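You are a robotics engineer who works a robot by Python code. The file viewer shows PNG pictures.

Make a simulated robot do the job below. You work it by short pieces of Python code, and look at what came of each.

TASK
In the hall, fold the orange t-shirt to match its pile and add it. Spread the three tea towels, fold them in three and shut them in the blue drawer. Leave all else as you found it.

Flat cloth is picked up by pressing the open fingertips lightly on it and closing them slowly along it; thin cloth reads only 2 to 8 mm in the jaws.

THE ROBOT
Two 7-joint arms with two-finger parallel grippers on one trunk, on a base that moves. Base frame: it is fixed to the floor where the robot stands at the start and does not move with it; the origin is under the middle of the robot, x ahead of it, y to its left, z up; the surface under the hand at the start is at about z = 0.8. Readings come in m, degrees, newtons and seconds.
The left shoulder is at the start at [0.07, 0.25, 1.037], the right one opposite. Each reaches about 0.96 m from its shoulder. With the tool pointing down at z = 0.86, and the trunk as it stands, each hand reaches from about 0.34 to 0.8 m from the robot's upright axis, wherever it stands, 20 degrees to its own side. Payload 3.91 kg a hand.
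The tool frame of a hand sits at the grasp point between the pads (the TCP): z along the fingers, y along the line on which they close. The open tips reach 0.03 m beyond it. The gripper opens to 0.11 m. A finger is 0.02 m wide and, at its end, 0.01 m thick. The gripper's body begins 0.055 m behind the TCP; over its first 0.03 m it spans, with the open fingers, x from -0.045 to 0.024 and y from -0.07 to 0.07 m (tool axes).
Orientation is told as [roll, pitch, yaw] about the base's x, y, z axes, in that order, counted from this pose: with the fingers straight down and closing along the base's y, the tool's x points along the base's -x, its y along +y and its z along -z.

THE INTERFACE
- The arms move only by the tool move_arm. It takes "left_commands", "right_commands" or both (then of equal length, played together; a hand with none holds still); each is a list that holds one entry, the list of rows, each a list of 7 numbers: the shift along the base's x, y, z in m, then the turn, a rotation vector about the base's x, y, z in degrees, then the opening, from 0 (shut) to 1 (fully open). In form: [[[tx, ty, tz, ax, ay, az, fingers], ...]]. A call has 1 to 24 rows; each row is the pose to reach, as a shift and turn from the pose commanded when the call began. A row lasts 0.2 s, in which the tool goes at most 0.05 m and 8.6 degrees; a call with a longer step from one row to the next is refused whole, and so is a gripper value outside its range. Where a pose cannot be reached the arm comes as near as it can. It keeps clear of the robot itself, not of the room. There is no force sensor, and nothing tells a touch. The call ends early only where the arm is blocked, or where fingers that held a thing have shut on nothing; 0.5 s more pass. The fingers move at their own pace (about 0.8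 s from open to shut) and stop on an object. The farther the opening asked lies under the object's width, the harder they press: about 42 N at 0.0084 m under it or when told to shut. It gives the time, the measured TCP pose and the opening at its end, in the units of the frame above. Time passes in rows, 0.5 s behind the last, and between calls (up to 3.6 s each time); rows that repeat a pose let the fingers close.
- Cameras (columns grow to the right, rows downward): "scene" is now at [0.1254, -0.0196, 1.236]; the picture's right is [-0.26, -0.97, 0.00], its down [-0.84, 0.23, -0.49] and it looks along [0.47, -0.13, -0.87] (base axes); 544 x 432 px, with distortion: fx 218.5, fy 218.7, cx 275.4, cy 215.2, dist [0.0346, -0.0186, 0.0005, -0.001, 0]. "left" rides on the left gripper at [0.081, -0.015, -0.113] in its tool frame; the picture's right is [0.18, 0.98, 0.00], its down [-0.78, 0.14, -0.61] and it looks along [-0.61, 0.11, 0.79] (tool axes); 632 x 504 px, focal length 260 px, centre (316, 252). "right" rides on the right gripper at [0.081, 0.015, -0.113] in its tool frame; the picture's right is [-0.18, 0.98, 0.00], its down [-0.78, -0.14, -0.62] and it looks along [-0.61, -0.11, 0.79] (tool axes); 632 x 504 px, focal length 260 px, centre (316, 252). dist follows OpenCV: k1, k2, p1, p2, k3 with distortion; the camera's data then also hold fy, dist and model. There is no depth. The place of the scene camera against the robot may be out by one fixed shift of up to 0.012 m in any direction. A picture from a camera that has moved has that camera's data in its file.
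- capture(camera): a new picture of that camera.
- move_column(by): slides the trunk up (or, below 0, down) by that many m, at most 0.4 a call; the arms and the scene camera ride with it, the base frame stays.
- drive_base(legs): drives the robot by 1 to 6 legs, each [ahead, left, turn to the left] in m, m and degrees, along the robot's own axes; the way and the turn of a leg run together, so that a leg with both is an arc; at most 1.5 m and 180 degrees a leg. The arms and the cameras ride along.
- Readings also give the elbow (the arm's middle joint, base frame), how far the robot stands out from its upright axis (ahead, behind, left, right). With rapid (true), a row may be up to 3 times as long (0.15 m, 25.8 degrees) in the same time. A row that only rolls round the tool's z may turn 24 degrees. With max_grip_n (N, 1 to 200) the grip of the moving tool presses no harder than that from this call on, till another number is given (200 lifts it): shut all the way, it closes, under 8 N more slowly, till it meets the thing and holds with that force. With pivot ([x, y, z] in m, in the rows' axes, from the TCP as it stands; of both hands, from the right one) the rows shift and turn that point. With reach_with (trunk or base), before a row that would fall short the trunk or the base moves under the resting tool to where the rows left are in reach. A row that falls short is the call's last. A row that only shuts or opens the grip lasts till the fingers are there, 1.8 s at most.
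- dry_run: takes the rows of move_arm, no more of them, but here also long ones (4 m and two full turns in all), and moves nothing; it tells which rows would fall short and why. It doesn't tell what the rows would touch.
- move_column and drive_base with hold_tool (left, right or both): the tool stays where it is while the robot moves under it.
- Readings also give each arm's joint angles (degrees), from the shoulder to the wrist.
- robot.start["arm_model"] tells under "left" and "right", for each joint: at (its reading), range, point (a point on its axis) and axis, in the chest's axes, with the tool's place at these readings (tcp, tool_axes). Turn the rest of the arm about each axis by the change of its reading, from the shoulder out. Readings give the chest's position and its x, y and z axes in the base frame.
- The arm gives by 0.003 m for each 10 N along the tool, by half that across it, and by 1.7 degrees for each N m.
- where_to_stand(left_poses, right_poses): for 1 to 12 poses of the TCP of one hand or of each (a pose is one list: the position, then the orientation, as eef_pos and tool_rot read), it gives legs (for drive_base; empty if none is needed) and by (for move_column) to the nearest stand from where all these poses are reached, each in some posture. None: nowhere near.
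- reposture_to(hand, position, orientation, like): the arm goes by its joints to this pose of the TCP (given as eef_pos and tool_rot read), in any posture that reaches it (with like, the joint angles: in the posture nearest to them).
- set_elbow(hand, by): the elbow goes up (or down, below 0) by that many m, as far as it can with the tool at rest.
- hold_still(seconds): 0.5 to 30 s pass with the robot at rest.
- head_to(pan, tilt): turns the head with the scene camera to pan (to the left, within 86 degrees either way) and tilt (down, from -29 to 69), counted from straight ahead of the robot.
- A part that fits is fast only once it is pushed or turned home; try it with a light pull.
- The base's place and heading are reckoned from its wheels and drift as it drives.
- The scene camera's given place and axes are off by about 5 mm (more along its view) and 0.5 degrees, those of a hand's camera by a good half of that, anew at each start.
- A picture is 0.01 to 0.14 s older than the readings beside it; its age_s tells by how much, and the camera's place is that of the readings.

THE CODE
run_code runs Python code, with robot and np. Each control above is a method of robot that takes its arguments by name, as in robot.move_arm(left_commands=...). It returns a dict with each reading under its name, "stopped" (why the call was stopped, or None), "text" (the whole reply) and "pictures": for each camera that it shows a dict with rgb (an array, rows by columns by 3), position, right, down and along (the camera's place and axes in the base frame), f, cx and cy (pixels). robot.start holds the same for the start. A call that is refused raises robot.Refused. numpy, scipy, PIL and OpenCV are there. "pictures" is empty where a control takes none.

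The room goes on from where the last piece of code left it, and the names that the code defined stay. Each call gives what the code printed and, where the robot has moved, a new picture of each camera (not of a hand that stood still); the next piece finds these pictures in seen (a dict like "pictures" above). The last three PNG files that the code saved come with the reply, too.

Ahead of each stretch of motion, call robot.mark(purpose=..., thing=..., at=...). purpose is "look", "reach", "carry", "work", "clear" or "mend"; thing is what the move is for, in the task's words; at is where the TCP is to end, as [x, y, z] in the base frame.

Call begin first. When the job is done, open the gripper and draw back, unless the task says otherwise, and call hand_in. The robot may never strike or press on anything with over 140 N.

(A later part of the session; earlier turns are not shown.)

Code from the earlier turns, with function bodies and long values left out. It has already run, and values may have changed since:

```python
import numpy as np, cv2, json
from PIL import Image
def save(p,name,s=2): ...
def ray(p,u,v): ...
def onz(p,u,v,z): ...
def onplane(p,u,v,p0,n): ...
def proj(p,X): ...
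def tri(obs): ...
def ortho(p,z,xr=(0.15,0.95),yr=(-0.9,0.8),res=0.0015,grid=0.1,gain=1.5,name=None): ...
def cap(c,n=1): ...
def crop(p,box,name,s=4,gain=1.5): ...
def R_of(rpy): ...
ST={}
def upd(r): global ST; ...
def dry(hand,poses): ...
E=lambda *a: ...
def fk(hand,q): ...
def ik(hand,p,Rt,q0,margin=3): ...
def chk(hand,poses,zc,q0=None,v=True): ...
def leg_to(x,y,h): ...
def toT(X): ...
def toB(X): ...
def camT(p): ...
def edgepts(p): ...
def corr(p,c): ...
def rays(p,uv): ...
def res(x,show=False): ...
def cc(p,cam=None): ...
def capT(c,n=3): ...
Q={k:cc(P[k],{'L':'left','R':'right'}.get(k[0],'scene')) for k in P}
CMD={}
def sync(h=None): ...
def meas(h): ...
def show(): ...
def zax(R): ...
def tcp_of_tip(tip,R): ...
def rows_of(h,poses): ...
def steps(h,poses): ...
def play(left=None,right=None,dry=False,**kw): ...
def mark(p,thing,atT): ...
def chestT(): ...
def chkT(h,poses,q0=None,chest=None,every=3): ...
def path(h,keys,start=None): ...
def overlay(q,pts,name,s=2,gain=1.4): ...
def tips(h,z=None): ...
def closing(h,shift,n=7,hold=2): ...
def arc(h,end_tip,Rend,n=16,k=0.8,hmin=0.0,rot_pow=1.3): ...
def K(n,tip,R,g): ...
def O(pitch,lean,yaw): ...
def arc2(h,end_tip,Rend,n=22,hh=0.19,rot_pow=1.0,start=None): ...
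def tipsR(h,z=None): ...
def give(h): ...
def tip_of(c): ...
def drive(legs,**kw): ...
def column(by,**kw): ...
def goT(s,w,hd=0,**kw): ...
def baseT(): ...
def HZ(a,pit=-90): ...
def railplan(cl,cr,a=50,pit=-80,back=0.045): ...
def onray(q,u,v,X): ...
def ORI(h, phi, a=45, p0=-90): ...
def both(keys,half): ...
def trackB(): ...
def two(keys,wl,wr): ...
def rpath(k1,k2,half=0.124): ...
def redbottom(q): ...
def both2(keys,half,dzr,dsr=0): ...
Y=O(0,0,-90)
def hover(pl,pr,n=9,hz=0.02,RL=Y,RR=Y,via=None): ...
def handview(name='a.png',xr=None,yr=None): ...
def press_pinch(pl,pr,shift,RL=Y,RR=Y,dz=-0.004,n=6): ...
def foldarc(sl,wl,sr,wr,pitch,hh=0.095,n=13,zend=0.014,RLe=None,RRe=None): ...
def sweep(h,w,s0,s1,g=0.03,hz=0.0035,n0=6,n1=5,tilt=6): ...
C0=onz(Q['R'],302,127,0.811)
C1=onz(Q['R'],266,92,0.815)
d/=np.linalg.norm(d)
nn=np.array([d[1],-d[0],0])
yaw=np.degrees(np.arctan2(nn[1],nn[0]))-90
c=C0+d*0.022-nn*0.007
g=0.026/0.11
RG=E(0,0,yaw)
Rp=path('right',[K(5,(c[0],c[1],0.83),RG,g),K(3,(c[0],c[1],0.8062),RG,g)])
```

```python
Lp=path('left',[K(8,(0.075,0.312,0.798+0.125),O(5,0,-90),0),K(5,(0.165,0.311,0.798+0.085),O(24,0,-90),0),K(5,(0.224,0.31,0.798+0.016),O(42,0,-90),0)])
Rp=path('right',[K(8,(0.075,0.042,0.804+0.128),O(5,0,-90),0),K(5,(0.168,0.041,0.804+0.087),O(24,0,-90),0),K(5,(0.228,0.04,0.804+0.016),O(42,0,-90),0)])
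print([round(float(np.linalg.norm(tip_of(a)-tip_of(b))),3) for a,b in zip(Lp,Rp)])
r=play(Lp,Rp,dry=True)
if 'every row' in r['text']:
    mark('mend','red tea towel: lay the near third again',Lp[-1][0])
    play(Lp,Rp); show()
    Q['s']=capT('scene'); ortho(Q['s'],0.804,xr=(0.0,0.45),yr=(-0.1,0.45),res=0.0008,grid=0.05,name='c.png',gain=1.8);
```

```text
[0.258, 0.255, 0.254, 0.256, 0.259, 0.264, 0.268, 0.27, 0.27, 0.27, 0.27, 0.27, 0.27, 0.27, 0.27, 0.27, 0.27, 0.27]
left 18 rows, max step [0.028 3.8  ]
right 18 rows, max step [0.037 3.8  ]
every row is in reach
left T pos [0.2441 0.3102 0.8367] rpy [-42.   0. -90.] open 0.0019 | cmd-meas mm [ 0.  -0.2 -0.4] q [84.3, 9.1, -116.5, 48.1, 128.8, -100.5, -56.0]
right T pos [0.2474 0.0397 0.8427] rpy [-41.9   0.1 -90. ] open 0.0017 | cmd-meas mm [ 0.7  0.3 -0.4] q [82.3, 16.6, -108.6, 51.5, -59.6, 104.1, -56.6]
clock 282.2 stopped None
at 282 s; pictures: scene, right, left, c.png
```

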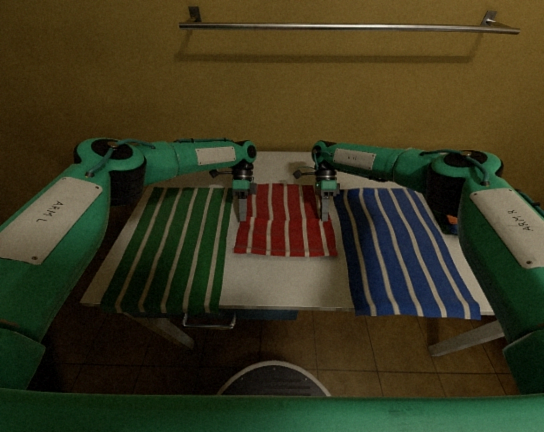

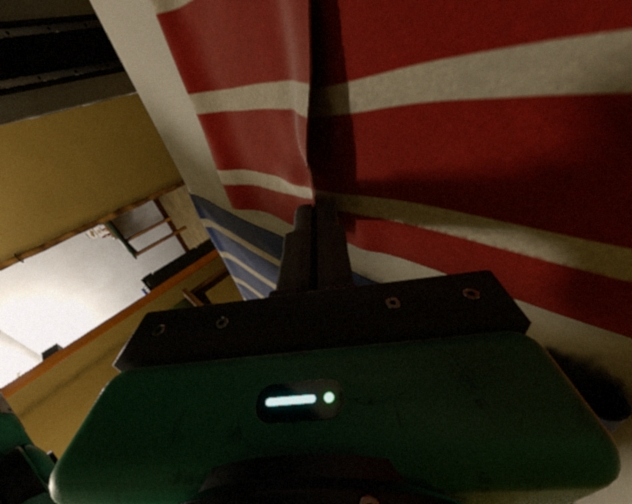

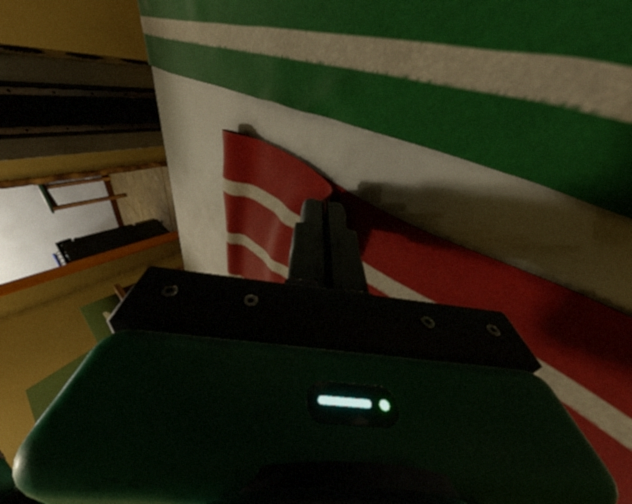

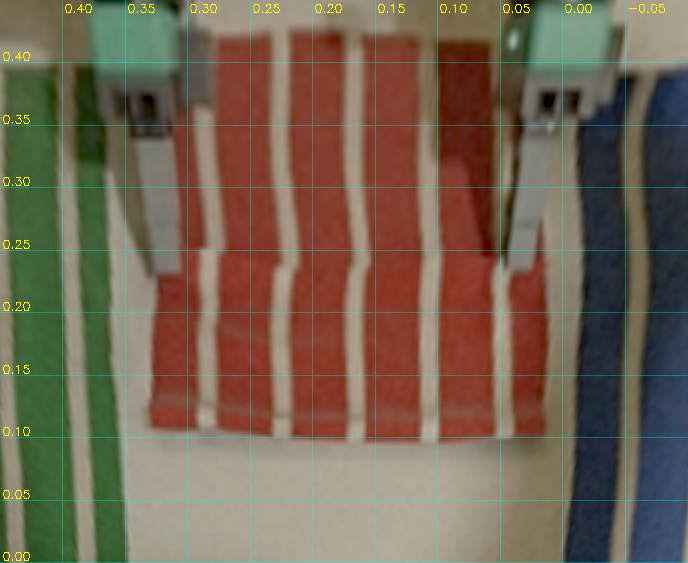

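```python
g=0.02/0.11; G=0.026/0.11
R42=O(42,0,-90)
vl=[K(2,(0.226,0.31,0.798+0.017),R42,g),K(3,(0.262,0.31,0.798+0.04),O(34,0,-90),g)]
vr=[K(2,(0.23,0.04,0.804+0.017),R42,g),K(3,(0.266,0.04,0.804+0.04),O(34,0,-90),g)]
Lp,Rp=hover((0.418,0.313),(0.41,0.04),n=8,via=(vl,vr))
print(steps('left',Lp))
r=play(Lp,Rp,dry=True)
if 'every row' in r['text']:
    mark('reach','red tea towel: far corners',Lp[-1][0])
    play(Lp,Rp); show(); handview()
    Q['s']=capT('scene'); ortho(Q['s'],0.804,xr=(0.0,0.45),yr=(-0.1,0.45),res=0.0008,grid=0.05,name='c.png',gain=1.8);
```

```text
(np.float64(0.021940824442317226), np.float64(4.250000000000009))
left 13 rows, max step [0.022 4.25 ]
right 13 rows, max step [0.02 4.25]
every row is in reach
left T pos [0.4188 0.3124 0.8478] rpy [ -0.2  -0.1 -89.9] open 0.0259 | cmd-meas mm [-0.8  0.6  0.2] q [87.2, 2.5, -119.3, 31.8, 114.3, -72.4, -63.8]
right T pos [0.4098 0.0394 0.856 ] rpy [ -0.3   0.  -89.9] open 0.0263 | cmd-meas mm [ 0.2  0.6 -0.5] q [86.7, 12.7, -108.9, 42.6, -77.6, 74.4, -61.2]
clock 285.8 stopped None
at 286 s; pictures: scene, right, left, a.png, c.png
```

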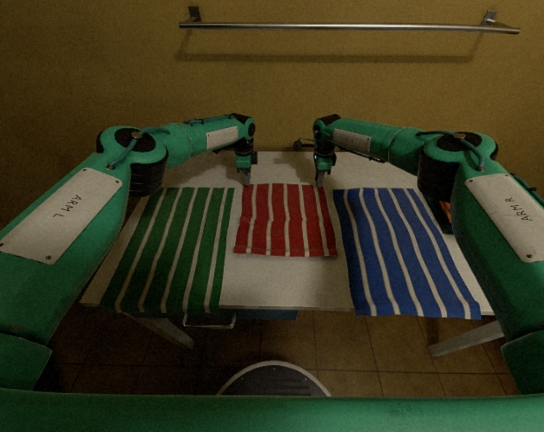

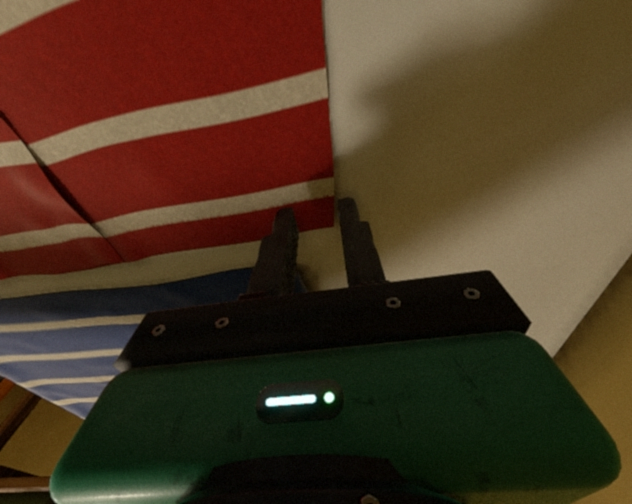

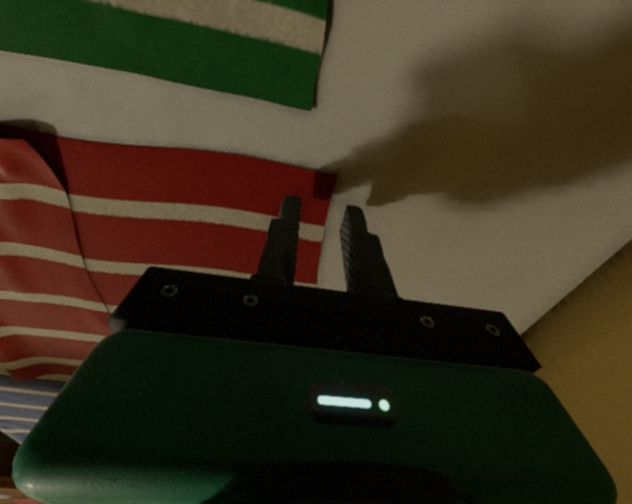

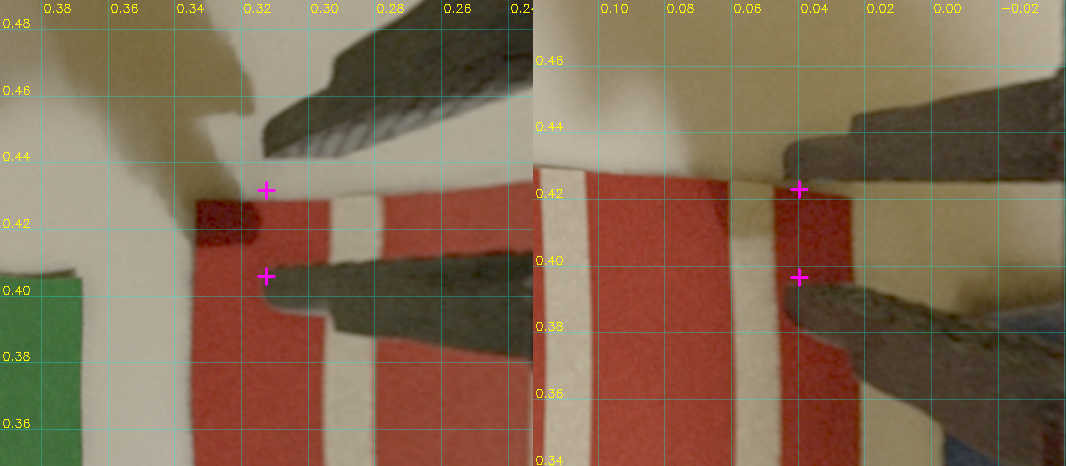

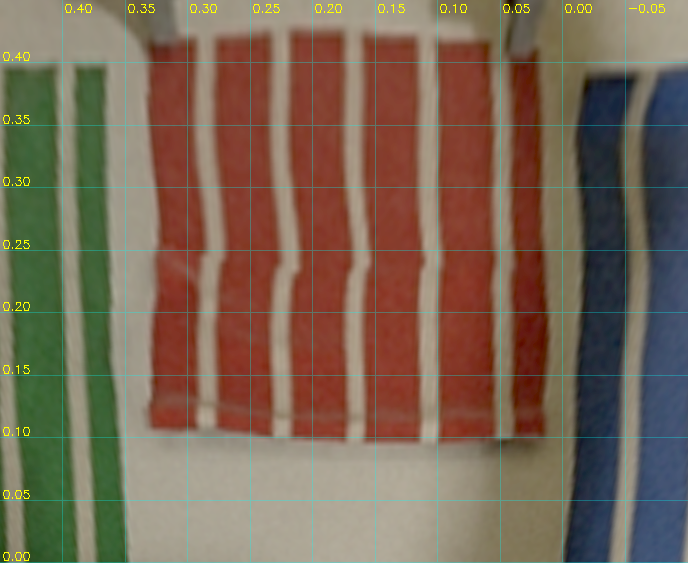

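```python
ZT={'left':0.7985,'right':0.8045}
mark('work','red tea towel: fold the far third',(0.12,0.31,0.84))
press_pinch((0.421,0.317),(0.414,0.041),-0.007,n=5)
Q['L']=capT('left',2); Q['R']=capT('right',2)
crop(Q['L'],(230,130,410,290),'a.png',4,gain=2.2); crop(Q['R'],(230,110,410,270),'b.png',4,gain=2.2)
```

```text
give {'left': 2.9000000000001247, 'right': 2.9000000000000137}
left T pos [0.4163 0.3169 0.8274] rpy [  0.3  -0.1 -89.9] open 0.0 | cmd-meas mm [-2.3  0.1 -3.5] q [85.3, 2.8, -118.7, 31.5, 112.8, -70.6, -63.9]
right T pos [0.4072 0.0411 0.8337] rpy [  0.2   0.4 -90.1] open 0.0062 | cmd-meas mm [-0.2 -0.1 -3.8] q [84.7, 12.2, -108.9, 41.7, -78.1, 72.4, -61.3]
clock 288.1 stopped None
at 288 s; pictures: scene, right, left, a.png, b.png
```

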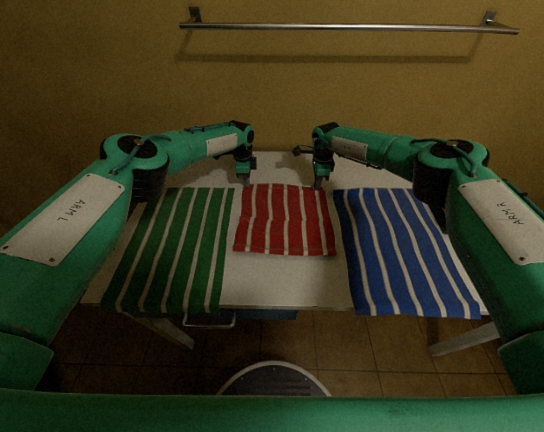

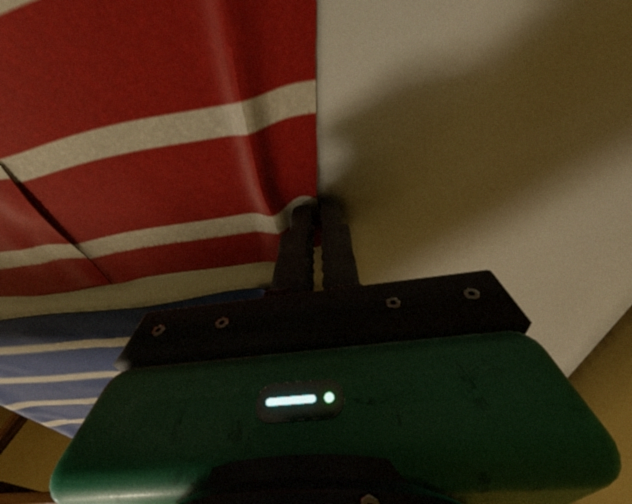

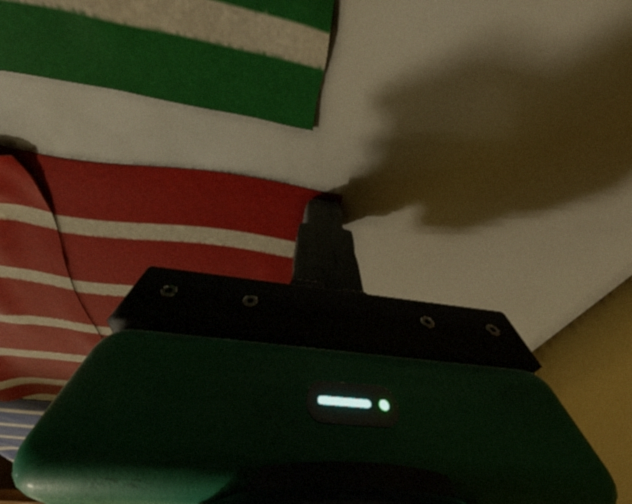

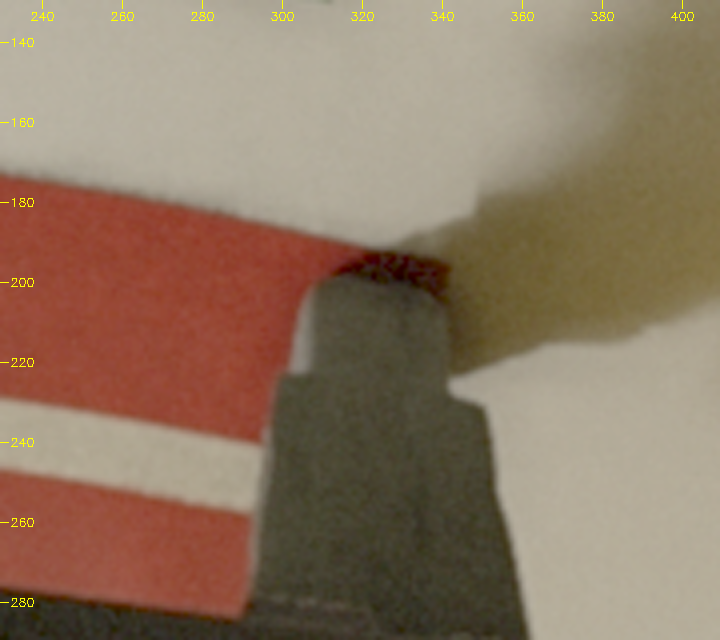

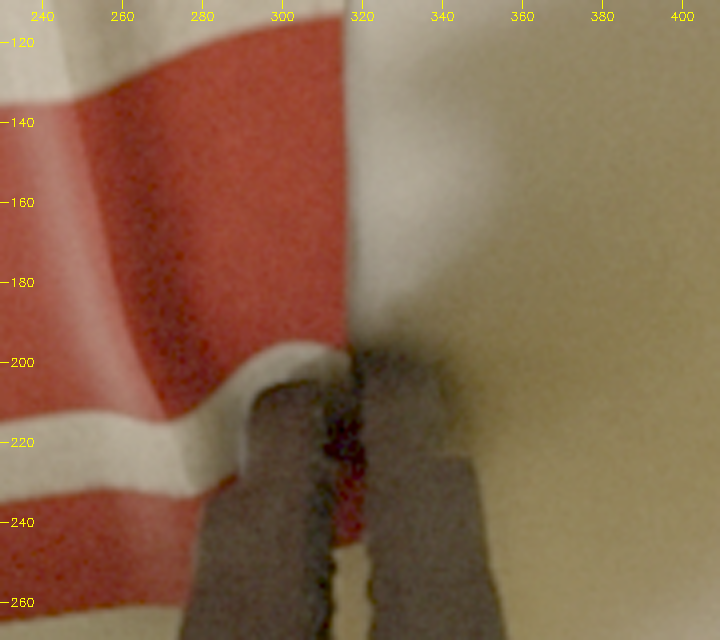

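```python
G=0.032/0.11
tl=tip_of(CMD['left']); tr=tip_of(CMD['right'])
Y0=O(0,0,0); Y180=O(0,0,-180)
vl=[K(2,tl+[0,0,0.014],Y,0.12)]; vr=[K(2,tr+[0.003,0,0.014],Y,0.14)]
Lp,Rp=hover((0.414,0.315),(0.405,0.043),n=11,RL=Y0,RR=Y180,via=(vl,vr))
r=play(Lp,Rp,dry=True)
if 'every row' in r['text']:
    mark('mend','red tea towel: grip the far corners anew',Lp[-1][0])
    play(Lp,Rp); show(); handview()
```

```text
left 13 rows, max step [0.007 8.182]
right 13 rows, max step [0.007 8.182]
every row is in reach
left T pos [0.4142 0.3149 0.8486] rpy [ 0.1  0.2 -0.1] open 0.033 | cmd-meas mm [-0.2  0.1 -0.1] q [88.7, 3.4, -122.4, 35.0, 116.7, -70.8, 27.2]
right T pos [0.4051 0.0429 0.8545] rpy [  -0.1   -0.1 -180. ] open 0.0332 | cmd-meas mm [-0.1  0.1  0. ] q [88.8, 12.6, -114.6, 44.7, -72.7, 71.7, 29.8]
clock 292.0 stopped None
at 292 s; pictures: scene, right, left, a.png
```

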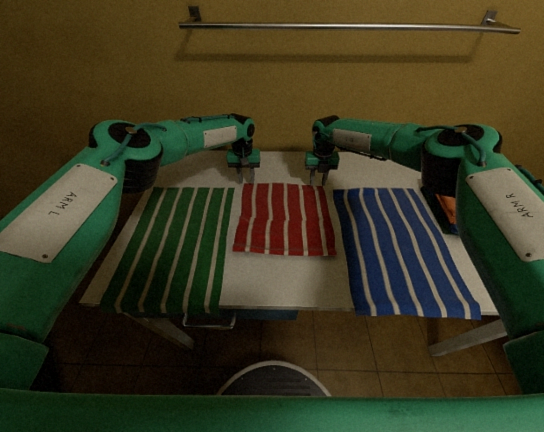

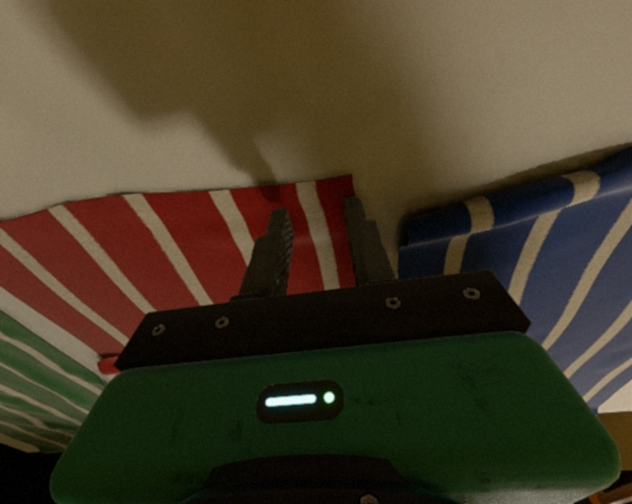

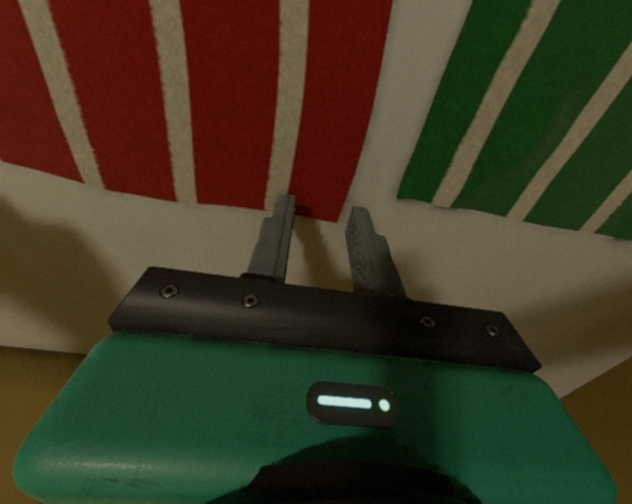

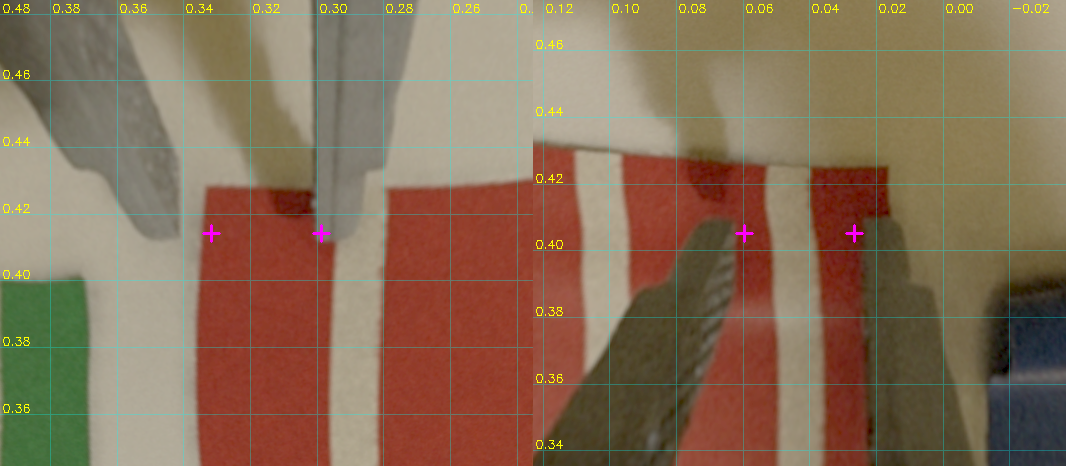

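```python
def side_pinch(pl,pr,RL,RR,dz=-0.004,n=6,sh=0.0155):
    Lp=path('left',[K(3,(pl[0],pl[1],ZT['left']+dz),RL,CMD['left'][2])]); Rp=path('right',[K(3,(pr[0],pr[1],ZT['right']+dz),RR,CMD['right'][2])])
    play(Lp,Rp); gv={h:give(h) for h in CMD}; print('give',gv)
    out={}
    for h in CMD:
        p,R,g=CMD[h]; p=p+[0,0,np.clip(gv[h]-3.3,-3,3)/1000]
        s_=np.array([0,-sh if h=='left' else sh,0]); out[h]=[(p,R,g)]+[(p+s_*(i+1)/n,R,g*(1-(i+1)/n)) for i in range(n)]; out[h].append(out[h][-1])
    if min(gv.values())>1.5: out={h:v[1:] for h,v in out.items()}
    play(out['left'],out['right']); show()
def twist(h,end,yaw0,yaw1,lean=34,hh=0.125,n=24,start=None):
    p,R,g=start or CMD[h]; t0=p+0.03*zax(R); t1=np.asarray(end,float); sg=-1 if h=='left' else 1; out=[]
    for i in range(1,n+1):
        a=i/n; f=0.6*a+0.4*(3*a*a-2*a**3)
        tip=t0+(t1-t0)*f; tip[2]+=hh*np.sin(np.pi*f)
        Ri=O(0,sg*lean*np.sin(min(1,a/0.5)*np.pi/2),yaw0+(yaw1-yaw0)*a); out.append((tcp_of_tip(tip,Ri),Ri,g))
    return out
side_pinch((0.414,0.3105),(0.410,0.040),Y0,Y180)
tl=tip_of(CMD['left']); tr=tip_of(CMD['right'])
La=twist('left',(0.131,tl[1]-0.001,ZT['left']+0.021),0,-180); Ra=twist('right',(0.126,tr[1]-0.001,ZT['right']+0.021),-180,0)
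chkT('left',La,every=6); chkT('right',Ra,every=6)
r=play(La,Ra,dry=True)
```

```text
give {'left': 2.9000000000001247, 'right': 3.1000000000001027}
left T pos [0.4148 0.2959 0.8277] rpy [ 0.3 -0.2 -0. ] open 0.0 | cmd-meas mm [-0.8 -0.9 -3.6] q [85.4, -0.2, -121.2, 29.3, 115.2, -70.9, 26.4]
right T pos [0.4096 0.0549 0.8335] rpy [ -0.1   0.1 179.8] open 0.0022 | cmd-meas mm [ 0.4  0.6 -3.2] q [86.0, 9.4, -114.2, 39.3, -72.8, 71.1, 28.3]
clock 294.7 stopped None
left 0 [0.41 0.3  0.84] err 0.0 0.0 [  86.    4. -119.   35.  116.  -69.   19.] elb [0.09 0.46 1.14]
left 6 [0.34 0.31 0.92] err 0.0 0.0 [  90.   26. -105.   68.  119.  -60.  -21.] elb [0.05 0.61 1.17]
left 12 [0.26 0.31 0.96] err 0.0 0.0 [ 89.  39. -98.  90. 114. -57. -56.] elb [0.01 0.69 1.17]
left 18 [0.18 0.31 0.9 ] err 0.0 0.0 [ 83.  45. -98. 104. 103. -50. -92.] elb [-0.02  0.72  1.14]
left 23 [0.13 0.31 0.84] err 0.0 0.0 [  77.   47. -100.  110.   94.  -45. -125.] elb [-0.03  0.73  1.11]
right 0 [0.4  0.05 0.84] err 0.0 0.0 [  86.   12. -112.   43.  -71.   70.   20.] elb [ 0.08 -0.11  1.14]
right 6 [0.34 0.04 0.92] err 0.0 0.0 [ 87.  33. -98.  70. -65.  65. -22.] elb [ 0.03 -0.25  1.16]
right 12 [0.25 0.04 0.96] err 0.0 0.0 [ 85.  46. -91.  91. -67.  62. -59.] elb [-0.02 -0.32  1.15]
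right 18 [0.17 0.04 0.91] err 0.0 0.0 [ 78.  53. -91. 106. -76.  56. -97.] elb [-0.06 -0.35  1.12]
right 23 [0.13 0.04 0.85] err 0.0 0.0 [  71.   55.  -93.  111.  -84.   50. -132.] elb [-0.08 -0.36  1.1 ]
left 24 rows, max step [0.019 8.713]
right 24 rows, max step [0.019 8.713]
every row is in reach
at 295 s; pictures: scene, right, left
```

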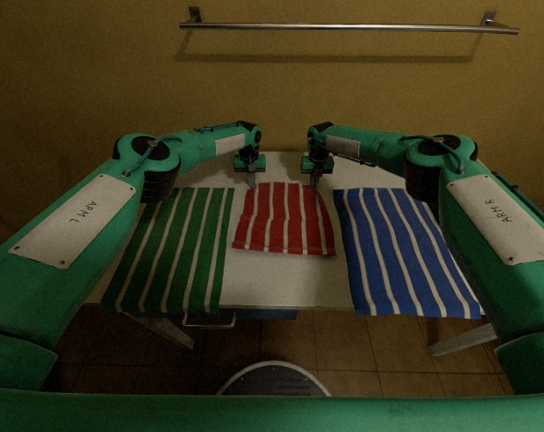

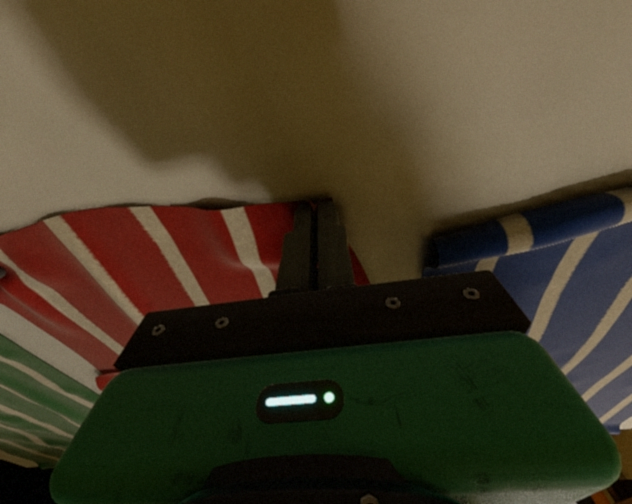

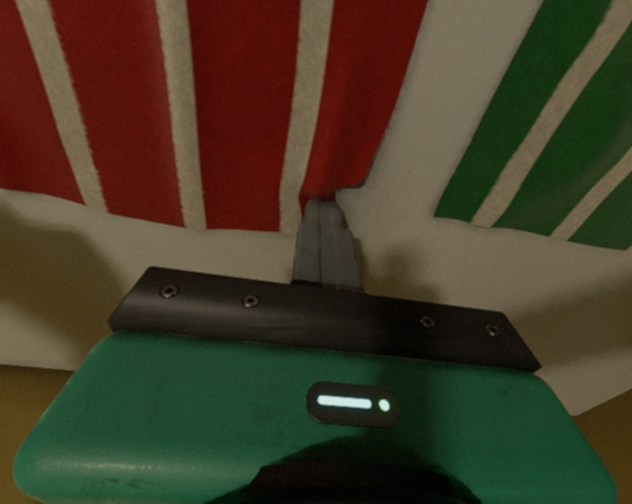

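```python
def twist(h,end,yaw0,yaw1,lean=34,hh=0.125,n=24,start=None):
    p,R,g=start or CMD[h]; t0=p+0.03*zax(R); t1=np.asarray(end,float); sg=-1 if h=='left' else 1; out=[]
    for i in range(1,n+1):
        a=i/n; f=0.6*a+0.4*(3*a*a-2*a**3)
        tip=t0+(t1-t0)*f; tip[2]+=hh*np.sin(np.pi*f)
        Ri=O(0,sg*lean*np.sin(min(1,a/0.62)*np.pi/2),yaw0+(yaw1-yaw0)*a); out.append((tcp_of_tip(tip,Ri),Ri,g))
    return out
La=twist('left',(0.131,tl[1]-0.001,ZT['left']+0.021),0,-180); Ra=twist('right',(0.126,tr[1]-0.001,ZT['right']+0.021),-180,0)
print(steps('left',La))
play(La[:2],Ra[:2]); show()
Q['L']=capT('left',2); crop(Q['L'],(200,110,420,290),'a.png',4,gain=2.2)
```

```text
(np.float64(0.018836834329464015), np.float64(8.310603826536154))
left T pos [0.3974 0.2991 0.8482] rpy [ -6.9  -1.5 -14.9] open 0.0 | cmd-meas mm [ 0.2 -0.5 -0.3] q [89.2, 8.1, -118.5, 43.8, 117.5, -66.4, 14.5]
right T pos [0.3928 0.0521 0.8551] rpy [  -6.9    1.8 -165.1] open 0.0022 | cmd-meas mm [ 0.7 -0.4 -1. ] q [87.9, 16.7, -110.5, 50.4, -71.5, 68.7, 15.1]
clock 296.2 stopped None
at 296 s; pictures: scene, right, left, a.png
```

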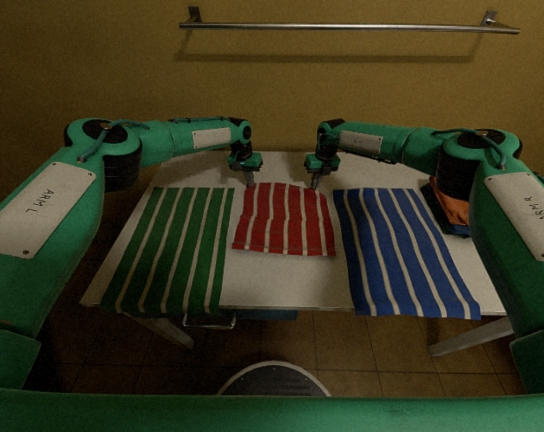

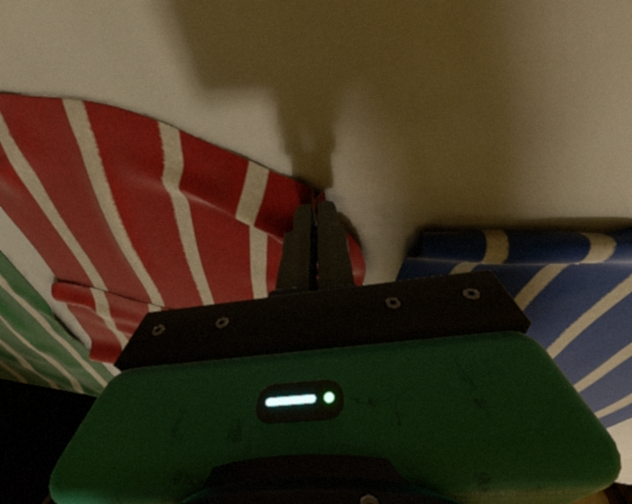

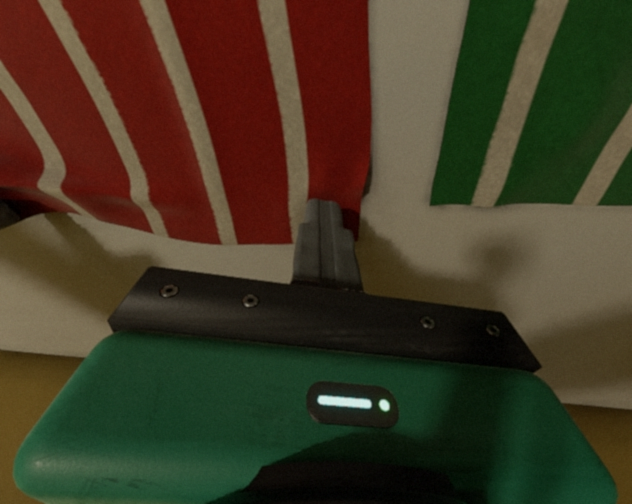

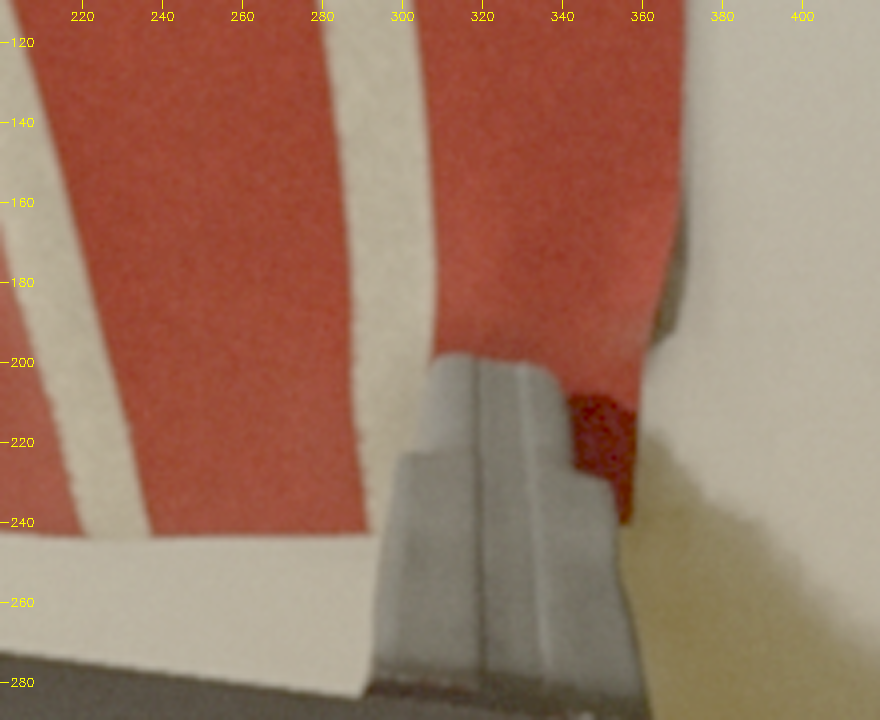

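```python
C=onz(Q['L'],357,241,0.7995); print(C,onz(Q['L'],371,130,0.7995))
G=0.044/0.11
pl=(C[0]-0.016,C[1]-0.006-0.022)
mark('mend','red tea towel: pinch the left far corner anew',(pl[0],pl[1],0.83))
Lp=path('left',[K(3,(pl[0],pl[1],ZT['left']+0.015),Y0,G),K(3,(pl[0],pl[1],ZT['left']-0.005),Y0,G)])
play(left=Lp); print(give('left'))
play(left=closing('left',(0,-0.017,0),n=9,hold=1)); show()
```

```text
[0.432  0.323  0.7995] [0.3522 0.3292 0.7995]
4.0999999999999925
left T pos [0.418  0.2794 0.8279] rpy [ 0.  -0.1  0.4] open 0.0023 | cmd-meas mm [-2.  -1.4 -4.4] q [83.7, -3.4, -119.6, 23.6, 114.6, -72.6, 25.2]
right T pos [0.3922 0.0517 0.8556] rpy [  -6.9    1.8 -165.1] open 0.0022 | cmd-meas mm [ 1.4  0.  -1.5] q [87.8, 16.7, -110.5, 50.2, -71.4, 68.8, 15.0]
clock 299.8 stopped None
at 300 s; pictures: scene, left
```

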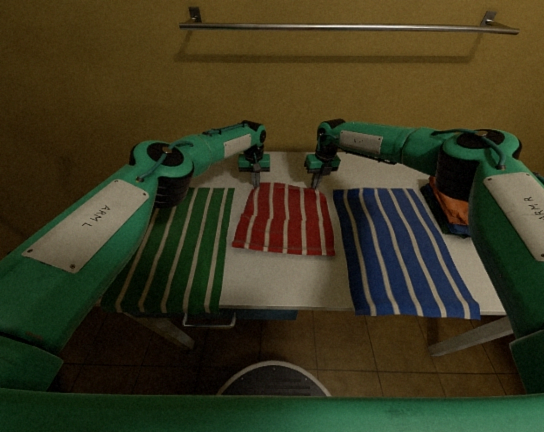

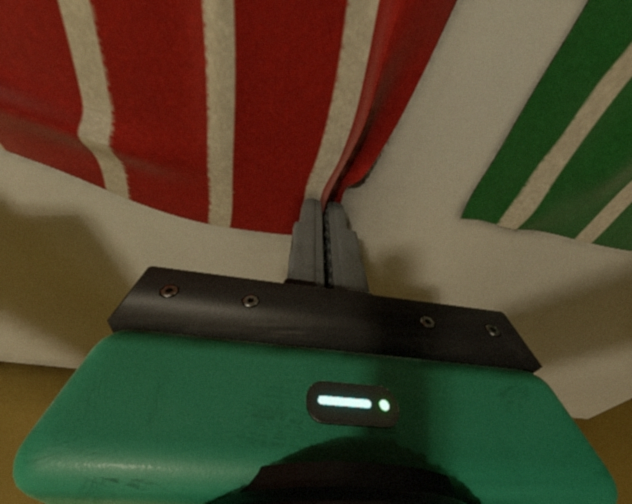

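```python
La=twist('left',(0.133,0.280,ZT['left']+0.022),0,-180); Rb=[Ra[1],Ra[1]]+Ra[2:]
r=play(La,Rb,dry=True)
if 'every row' in r['text']:
    mark('work','red tea towel: fold the far third',La[-1][0])
    play(La,Rb); show()
    Q['s']=capT('scene'); ortho(Q['s'],0.808,xr=(0.0,0.4),yr=(-0.1,0.45),res=0.0008,grid=0.05,name='c.png',gain=1.8);
```

```text
left 24 rows, max step [0.019 8.311]
right 24 rows, max step [0.019 8.26 ]
every row is in reach
left T pos [0.1333 0.2968 0.8459] rpy [  34.3    0.  -180. ] open 0.0022 | cmd-meas mm [-0.3 -0.1 -0.5] q [78.7, 45.3, -102.4, 109.9, 93.3, -43.0, -122.6]
right T pos [0.1256 0.0372 0.8509] rpy [34.1  0.2 -0.1] open 0.0023 | cmd-meas mm [ 0.4  0.5 -0.5] q [72.1, 55.7, -93.7, 112.0, -84.0, 49.1, -131.8]
clock 305.8 stopped None
at 306 s; pictures: scene, right, left, c.png
```

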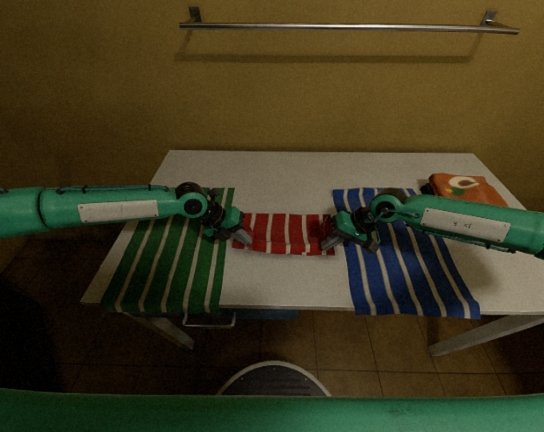

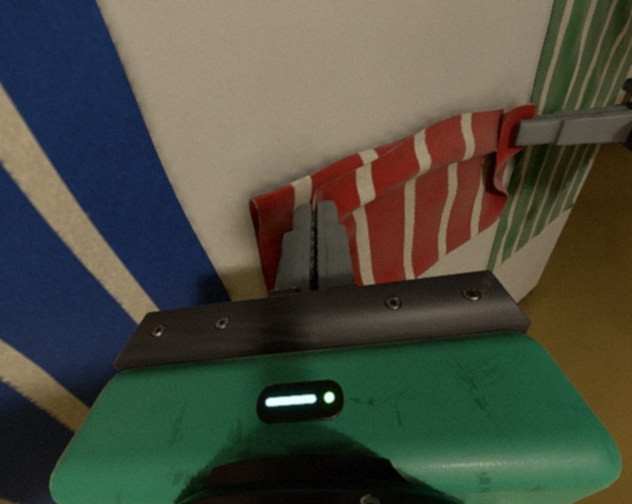

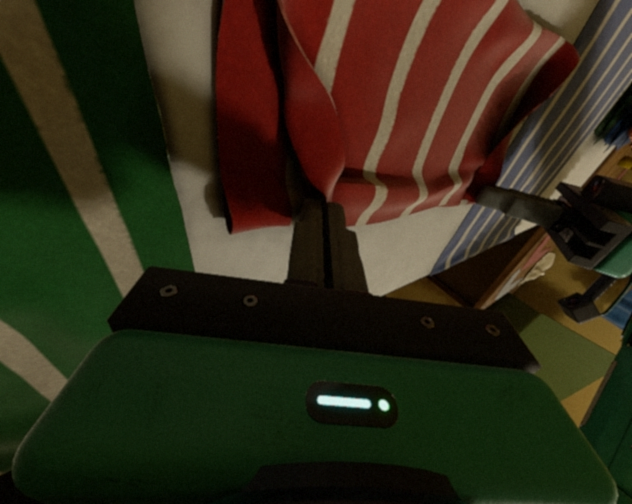

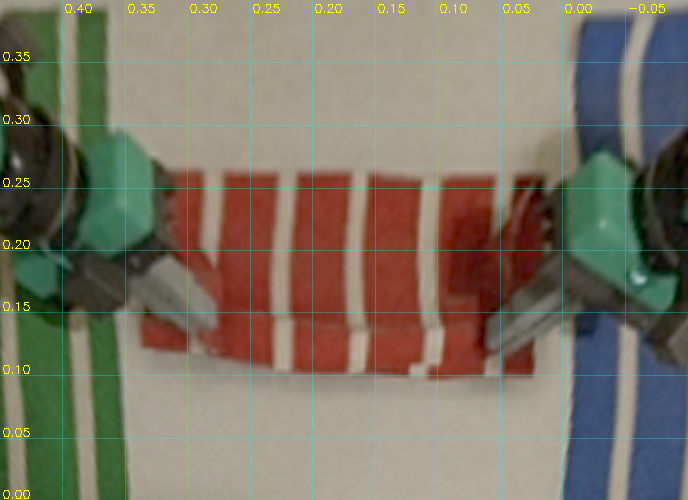

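```python
import inspect
show()
```

```text
left T pos [0.1333 0.2968 0.8459] rpy [  34.3    0.  -180. ] open 0.0022 | cmd-meas mm [-0.3 -0.1 -0.5] q [78.7, 45.3, -102.4, 109.9, 93.3, -43.0, -122.6]
right T pos [0.1256 0.0372 0.8509] rpy [34.1  0.2 -0.1] open 0.0023 | cmd-meas mm [ 0.4  0.5 -0.5] q [72.1, 55.7, -93.7, 112.0, -84.0, 49.1, -131.8]
clock 305.8 stopped None
at 306 s; pictures: none, as the robot has not moved
```

```python
Q['S']=capT('scene',3)
ortho(Q['S'],0.803,xr=(-0.12,0.5),yr=(-0.6,0.75),res=0.001,grid=0.05,name='a.png')
Q['L']=capT('left',2); Q['R']=capT('right',2)
Image.fromarray(np.hstack([Q['L']['rgb'],Q['R']['rgb']])).save('b.png')
crop(Q['S'],(60,60,500,400),'c.png',s=3)
```

```text
at 306 s; pictures: a.png, b.png, c.png
```

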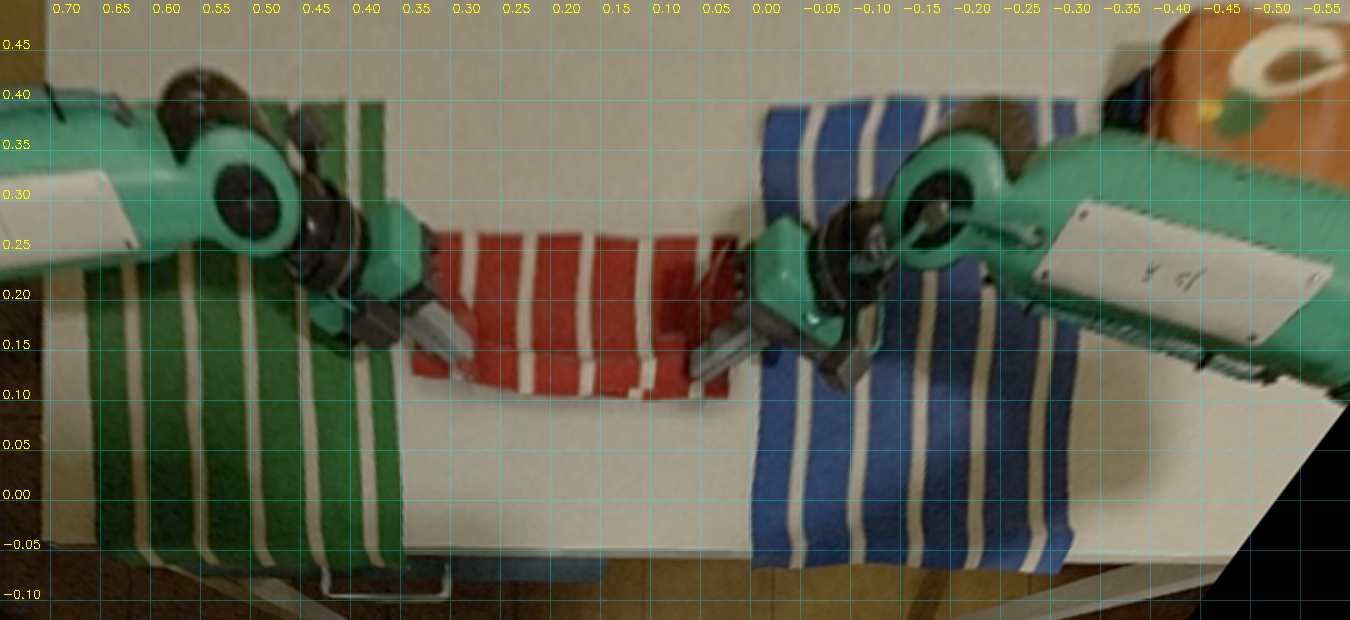

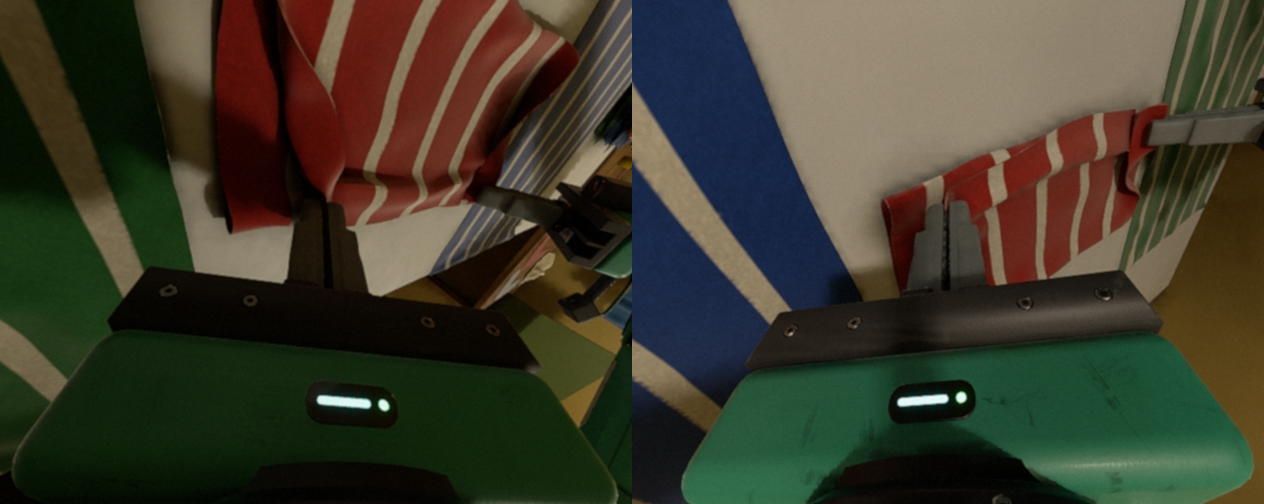

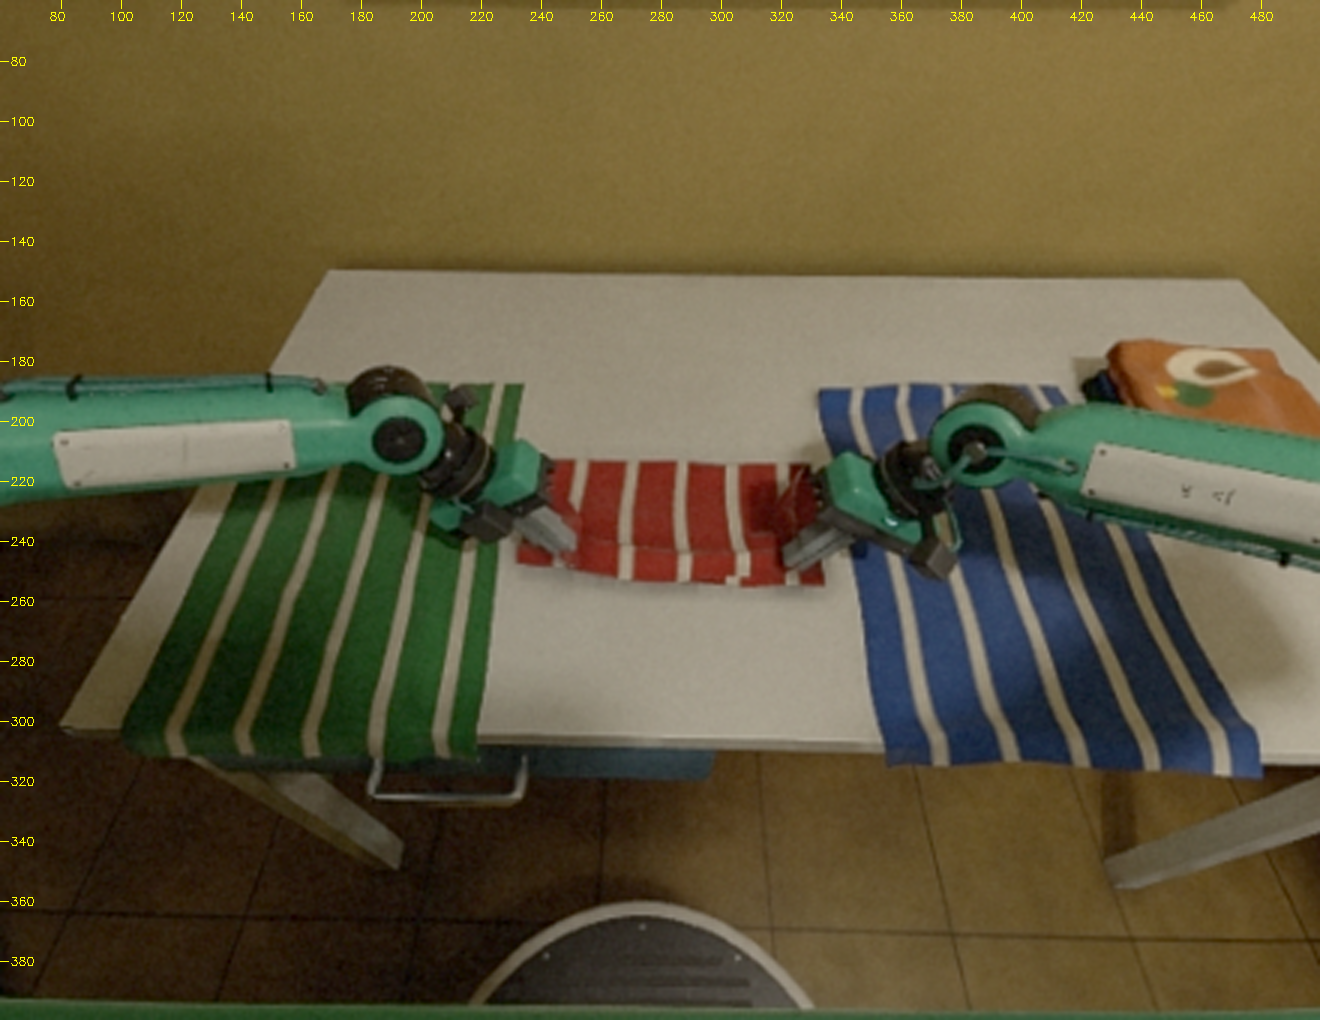

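```python
tl=tip_of(CMD['left']); tr=tip_of(CMD['right']); RL=CMD['left'][1]; RR=CMD['right'][1]
print(tl,tr,CMD['left'][2])
Lp=path('left',[K(3,tl+[0,0.008,0.003],RL,0.026),K(4,tl+[0,0.055,0.004],RL,0.026),K(4,tl+[0,0.095,0.07],O(0,-20,-180),0.03)])
Rp=path('right',[K(3,tr+[0,-0.008,0.003],RR,0.026),K(4,tr+[0,-0.05,0.004],RR,0.026),K(4,tr+[0,-0.08,0.07],O(0,20,0),0.03)])
r=play(Lp,Rp,dry=True)
```

```text
[0.133  0.28   0.8205] [0.126  0.0545 0.8255] 0.0
left 11 rows, max step [0.025 3.5  ]
right 11 rows, max step [0.024 3.5  ]
every row is in reach
at 306 s; pictures: scene
```

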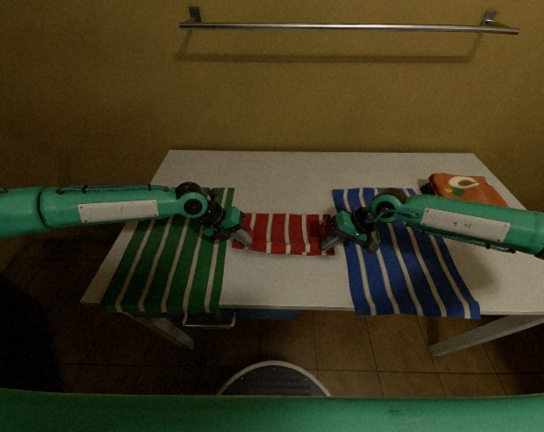

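```python
print('G',G)
g=0.026/0.11
Lp=path('left',[K(3,tl+[0,0.008,0.003],RL,g),K(4,tl+[0,0.055,0.004],RL,g),K(4,tl+[0,0.095,0.07],O(0,-20,-180),g)])
Rp=path('right',[K(3,tr+[0,-0.008,0.003],RR,g),K(4,tr+[0,-0.05,0.004],RR,g),K(4,tr+[0,-0.08,0.07],O(0,20,0),g)])
mark('clear','red tea towel',Lp[-1][0])
play(Lp,Rp); show()
Q['S']=capT('scene',3)
ortho(Q['S'],0.806,xr=(0.0,0.4),yr=(-0.1,0.45),res=0.0005,grid=0.05,name='a.png')
Q['L']=capT('left',2); Q['R']=capT('right',2)
Image.fromarray(np.hstack([Q['L']['rgb'],Q['R']['rgb']])).save('b.png')
```

```text
G 0.39999999999999997
left T pos [0.1334 0.3852 0.9193] rpy [  19.9    0.  -179.9] open 0.0262 | cmd-meas mm [-0.4  0.1 -0.6] q [90.2, 53.2, -102.3, 115.0, 95.2, -61.5, -121.3]
right T pos [ 0.1255 -0.0367  0.9246] rpy [20.1  0.1  0.2] open 0.0263 | cmd-meas mm [ 0.5  0.9 -0.9] q [82.9, 61.9, -92.6, 116.1, -84.6, 67.3, -128.5]
clock 308.5 stopped None
at 309 s; pictures: scene, right, left, a.png, b.png
```

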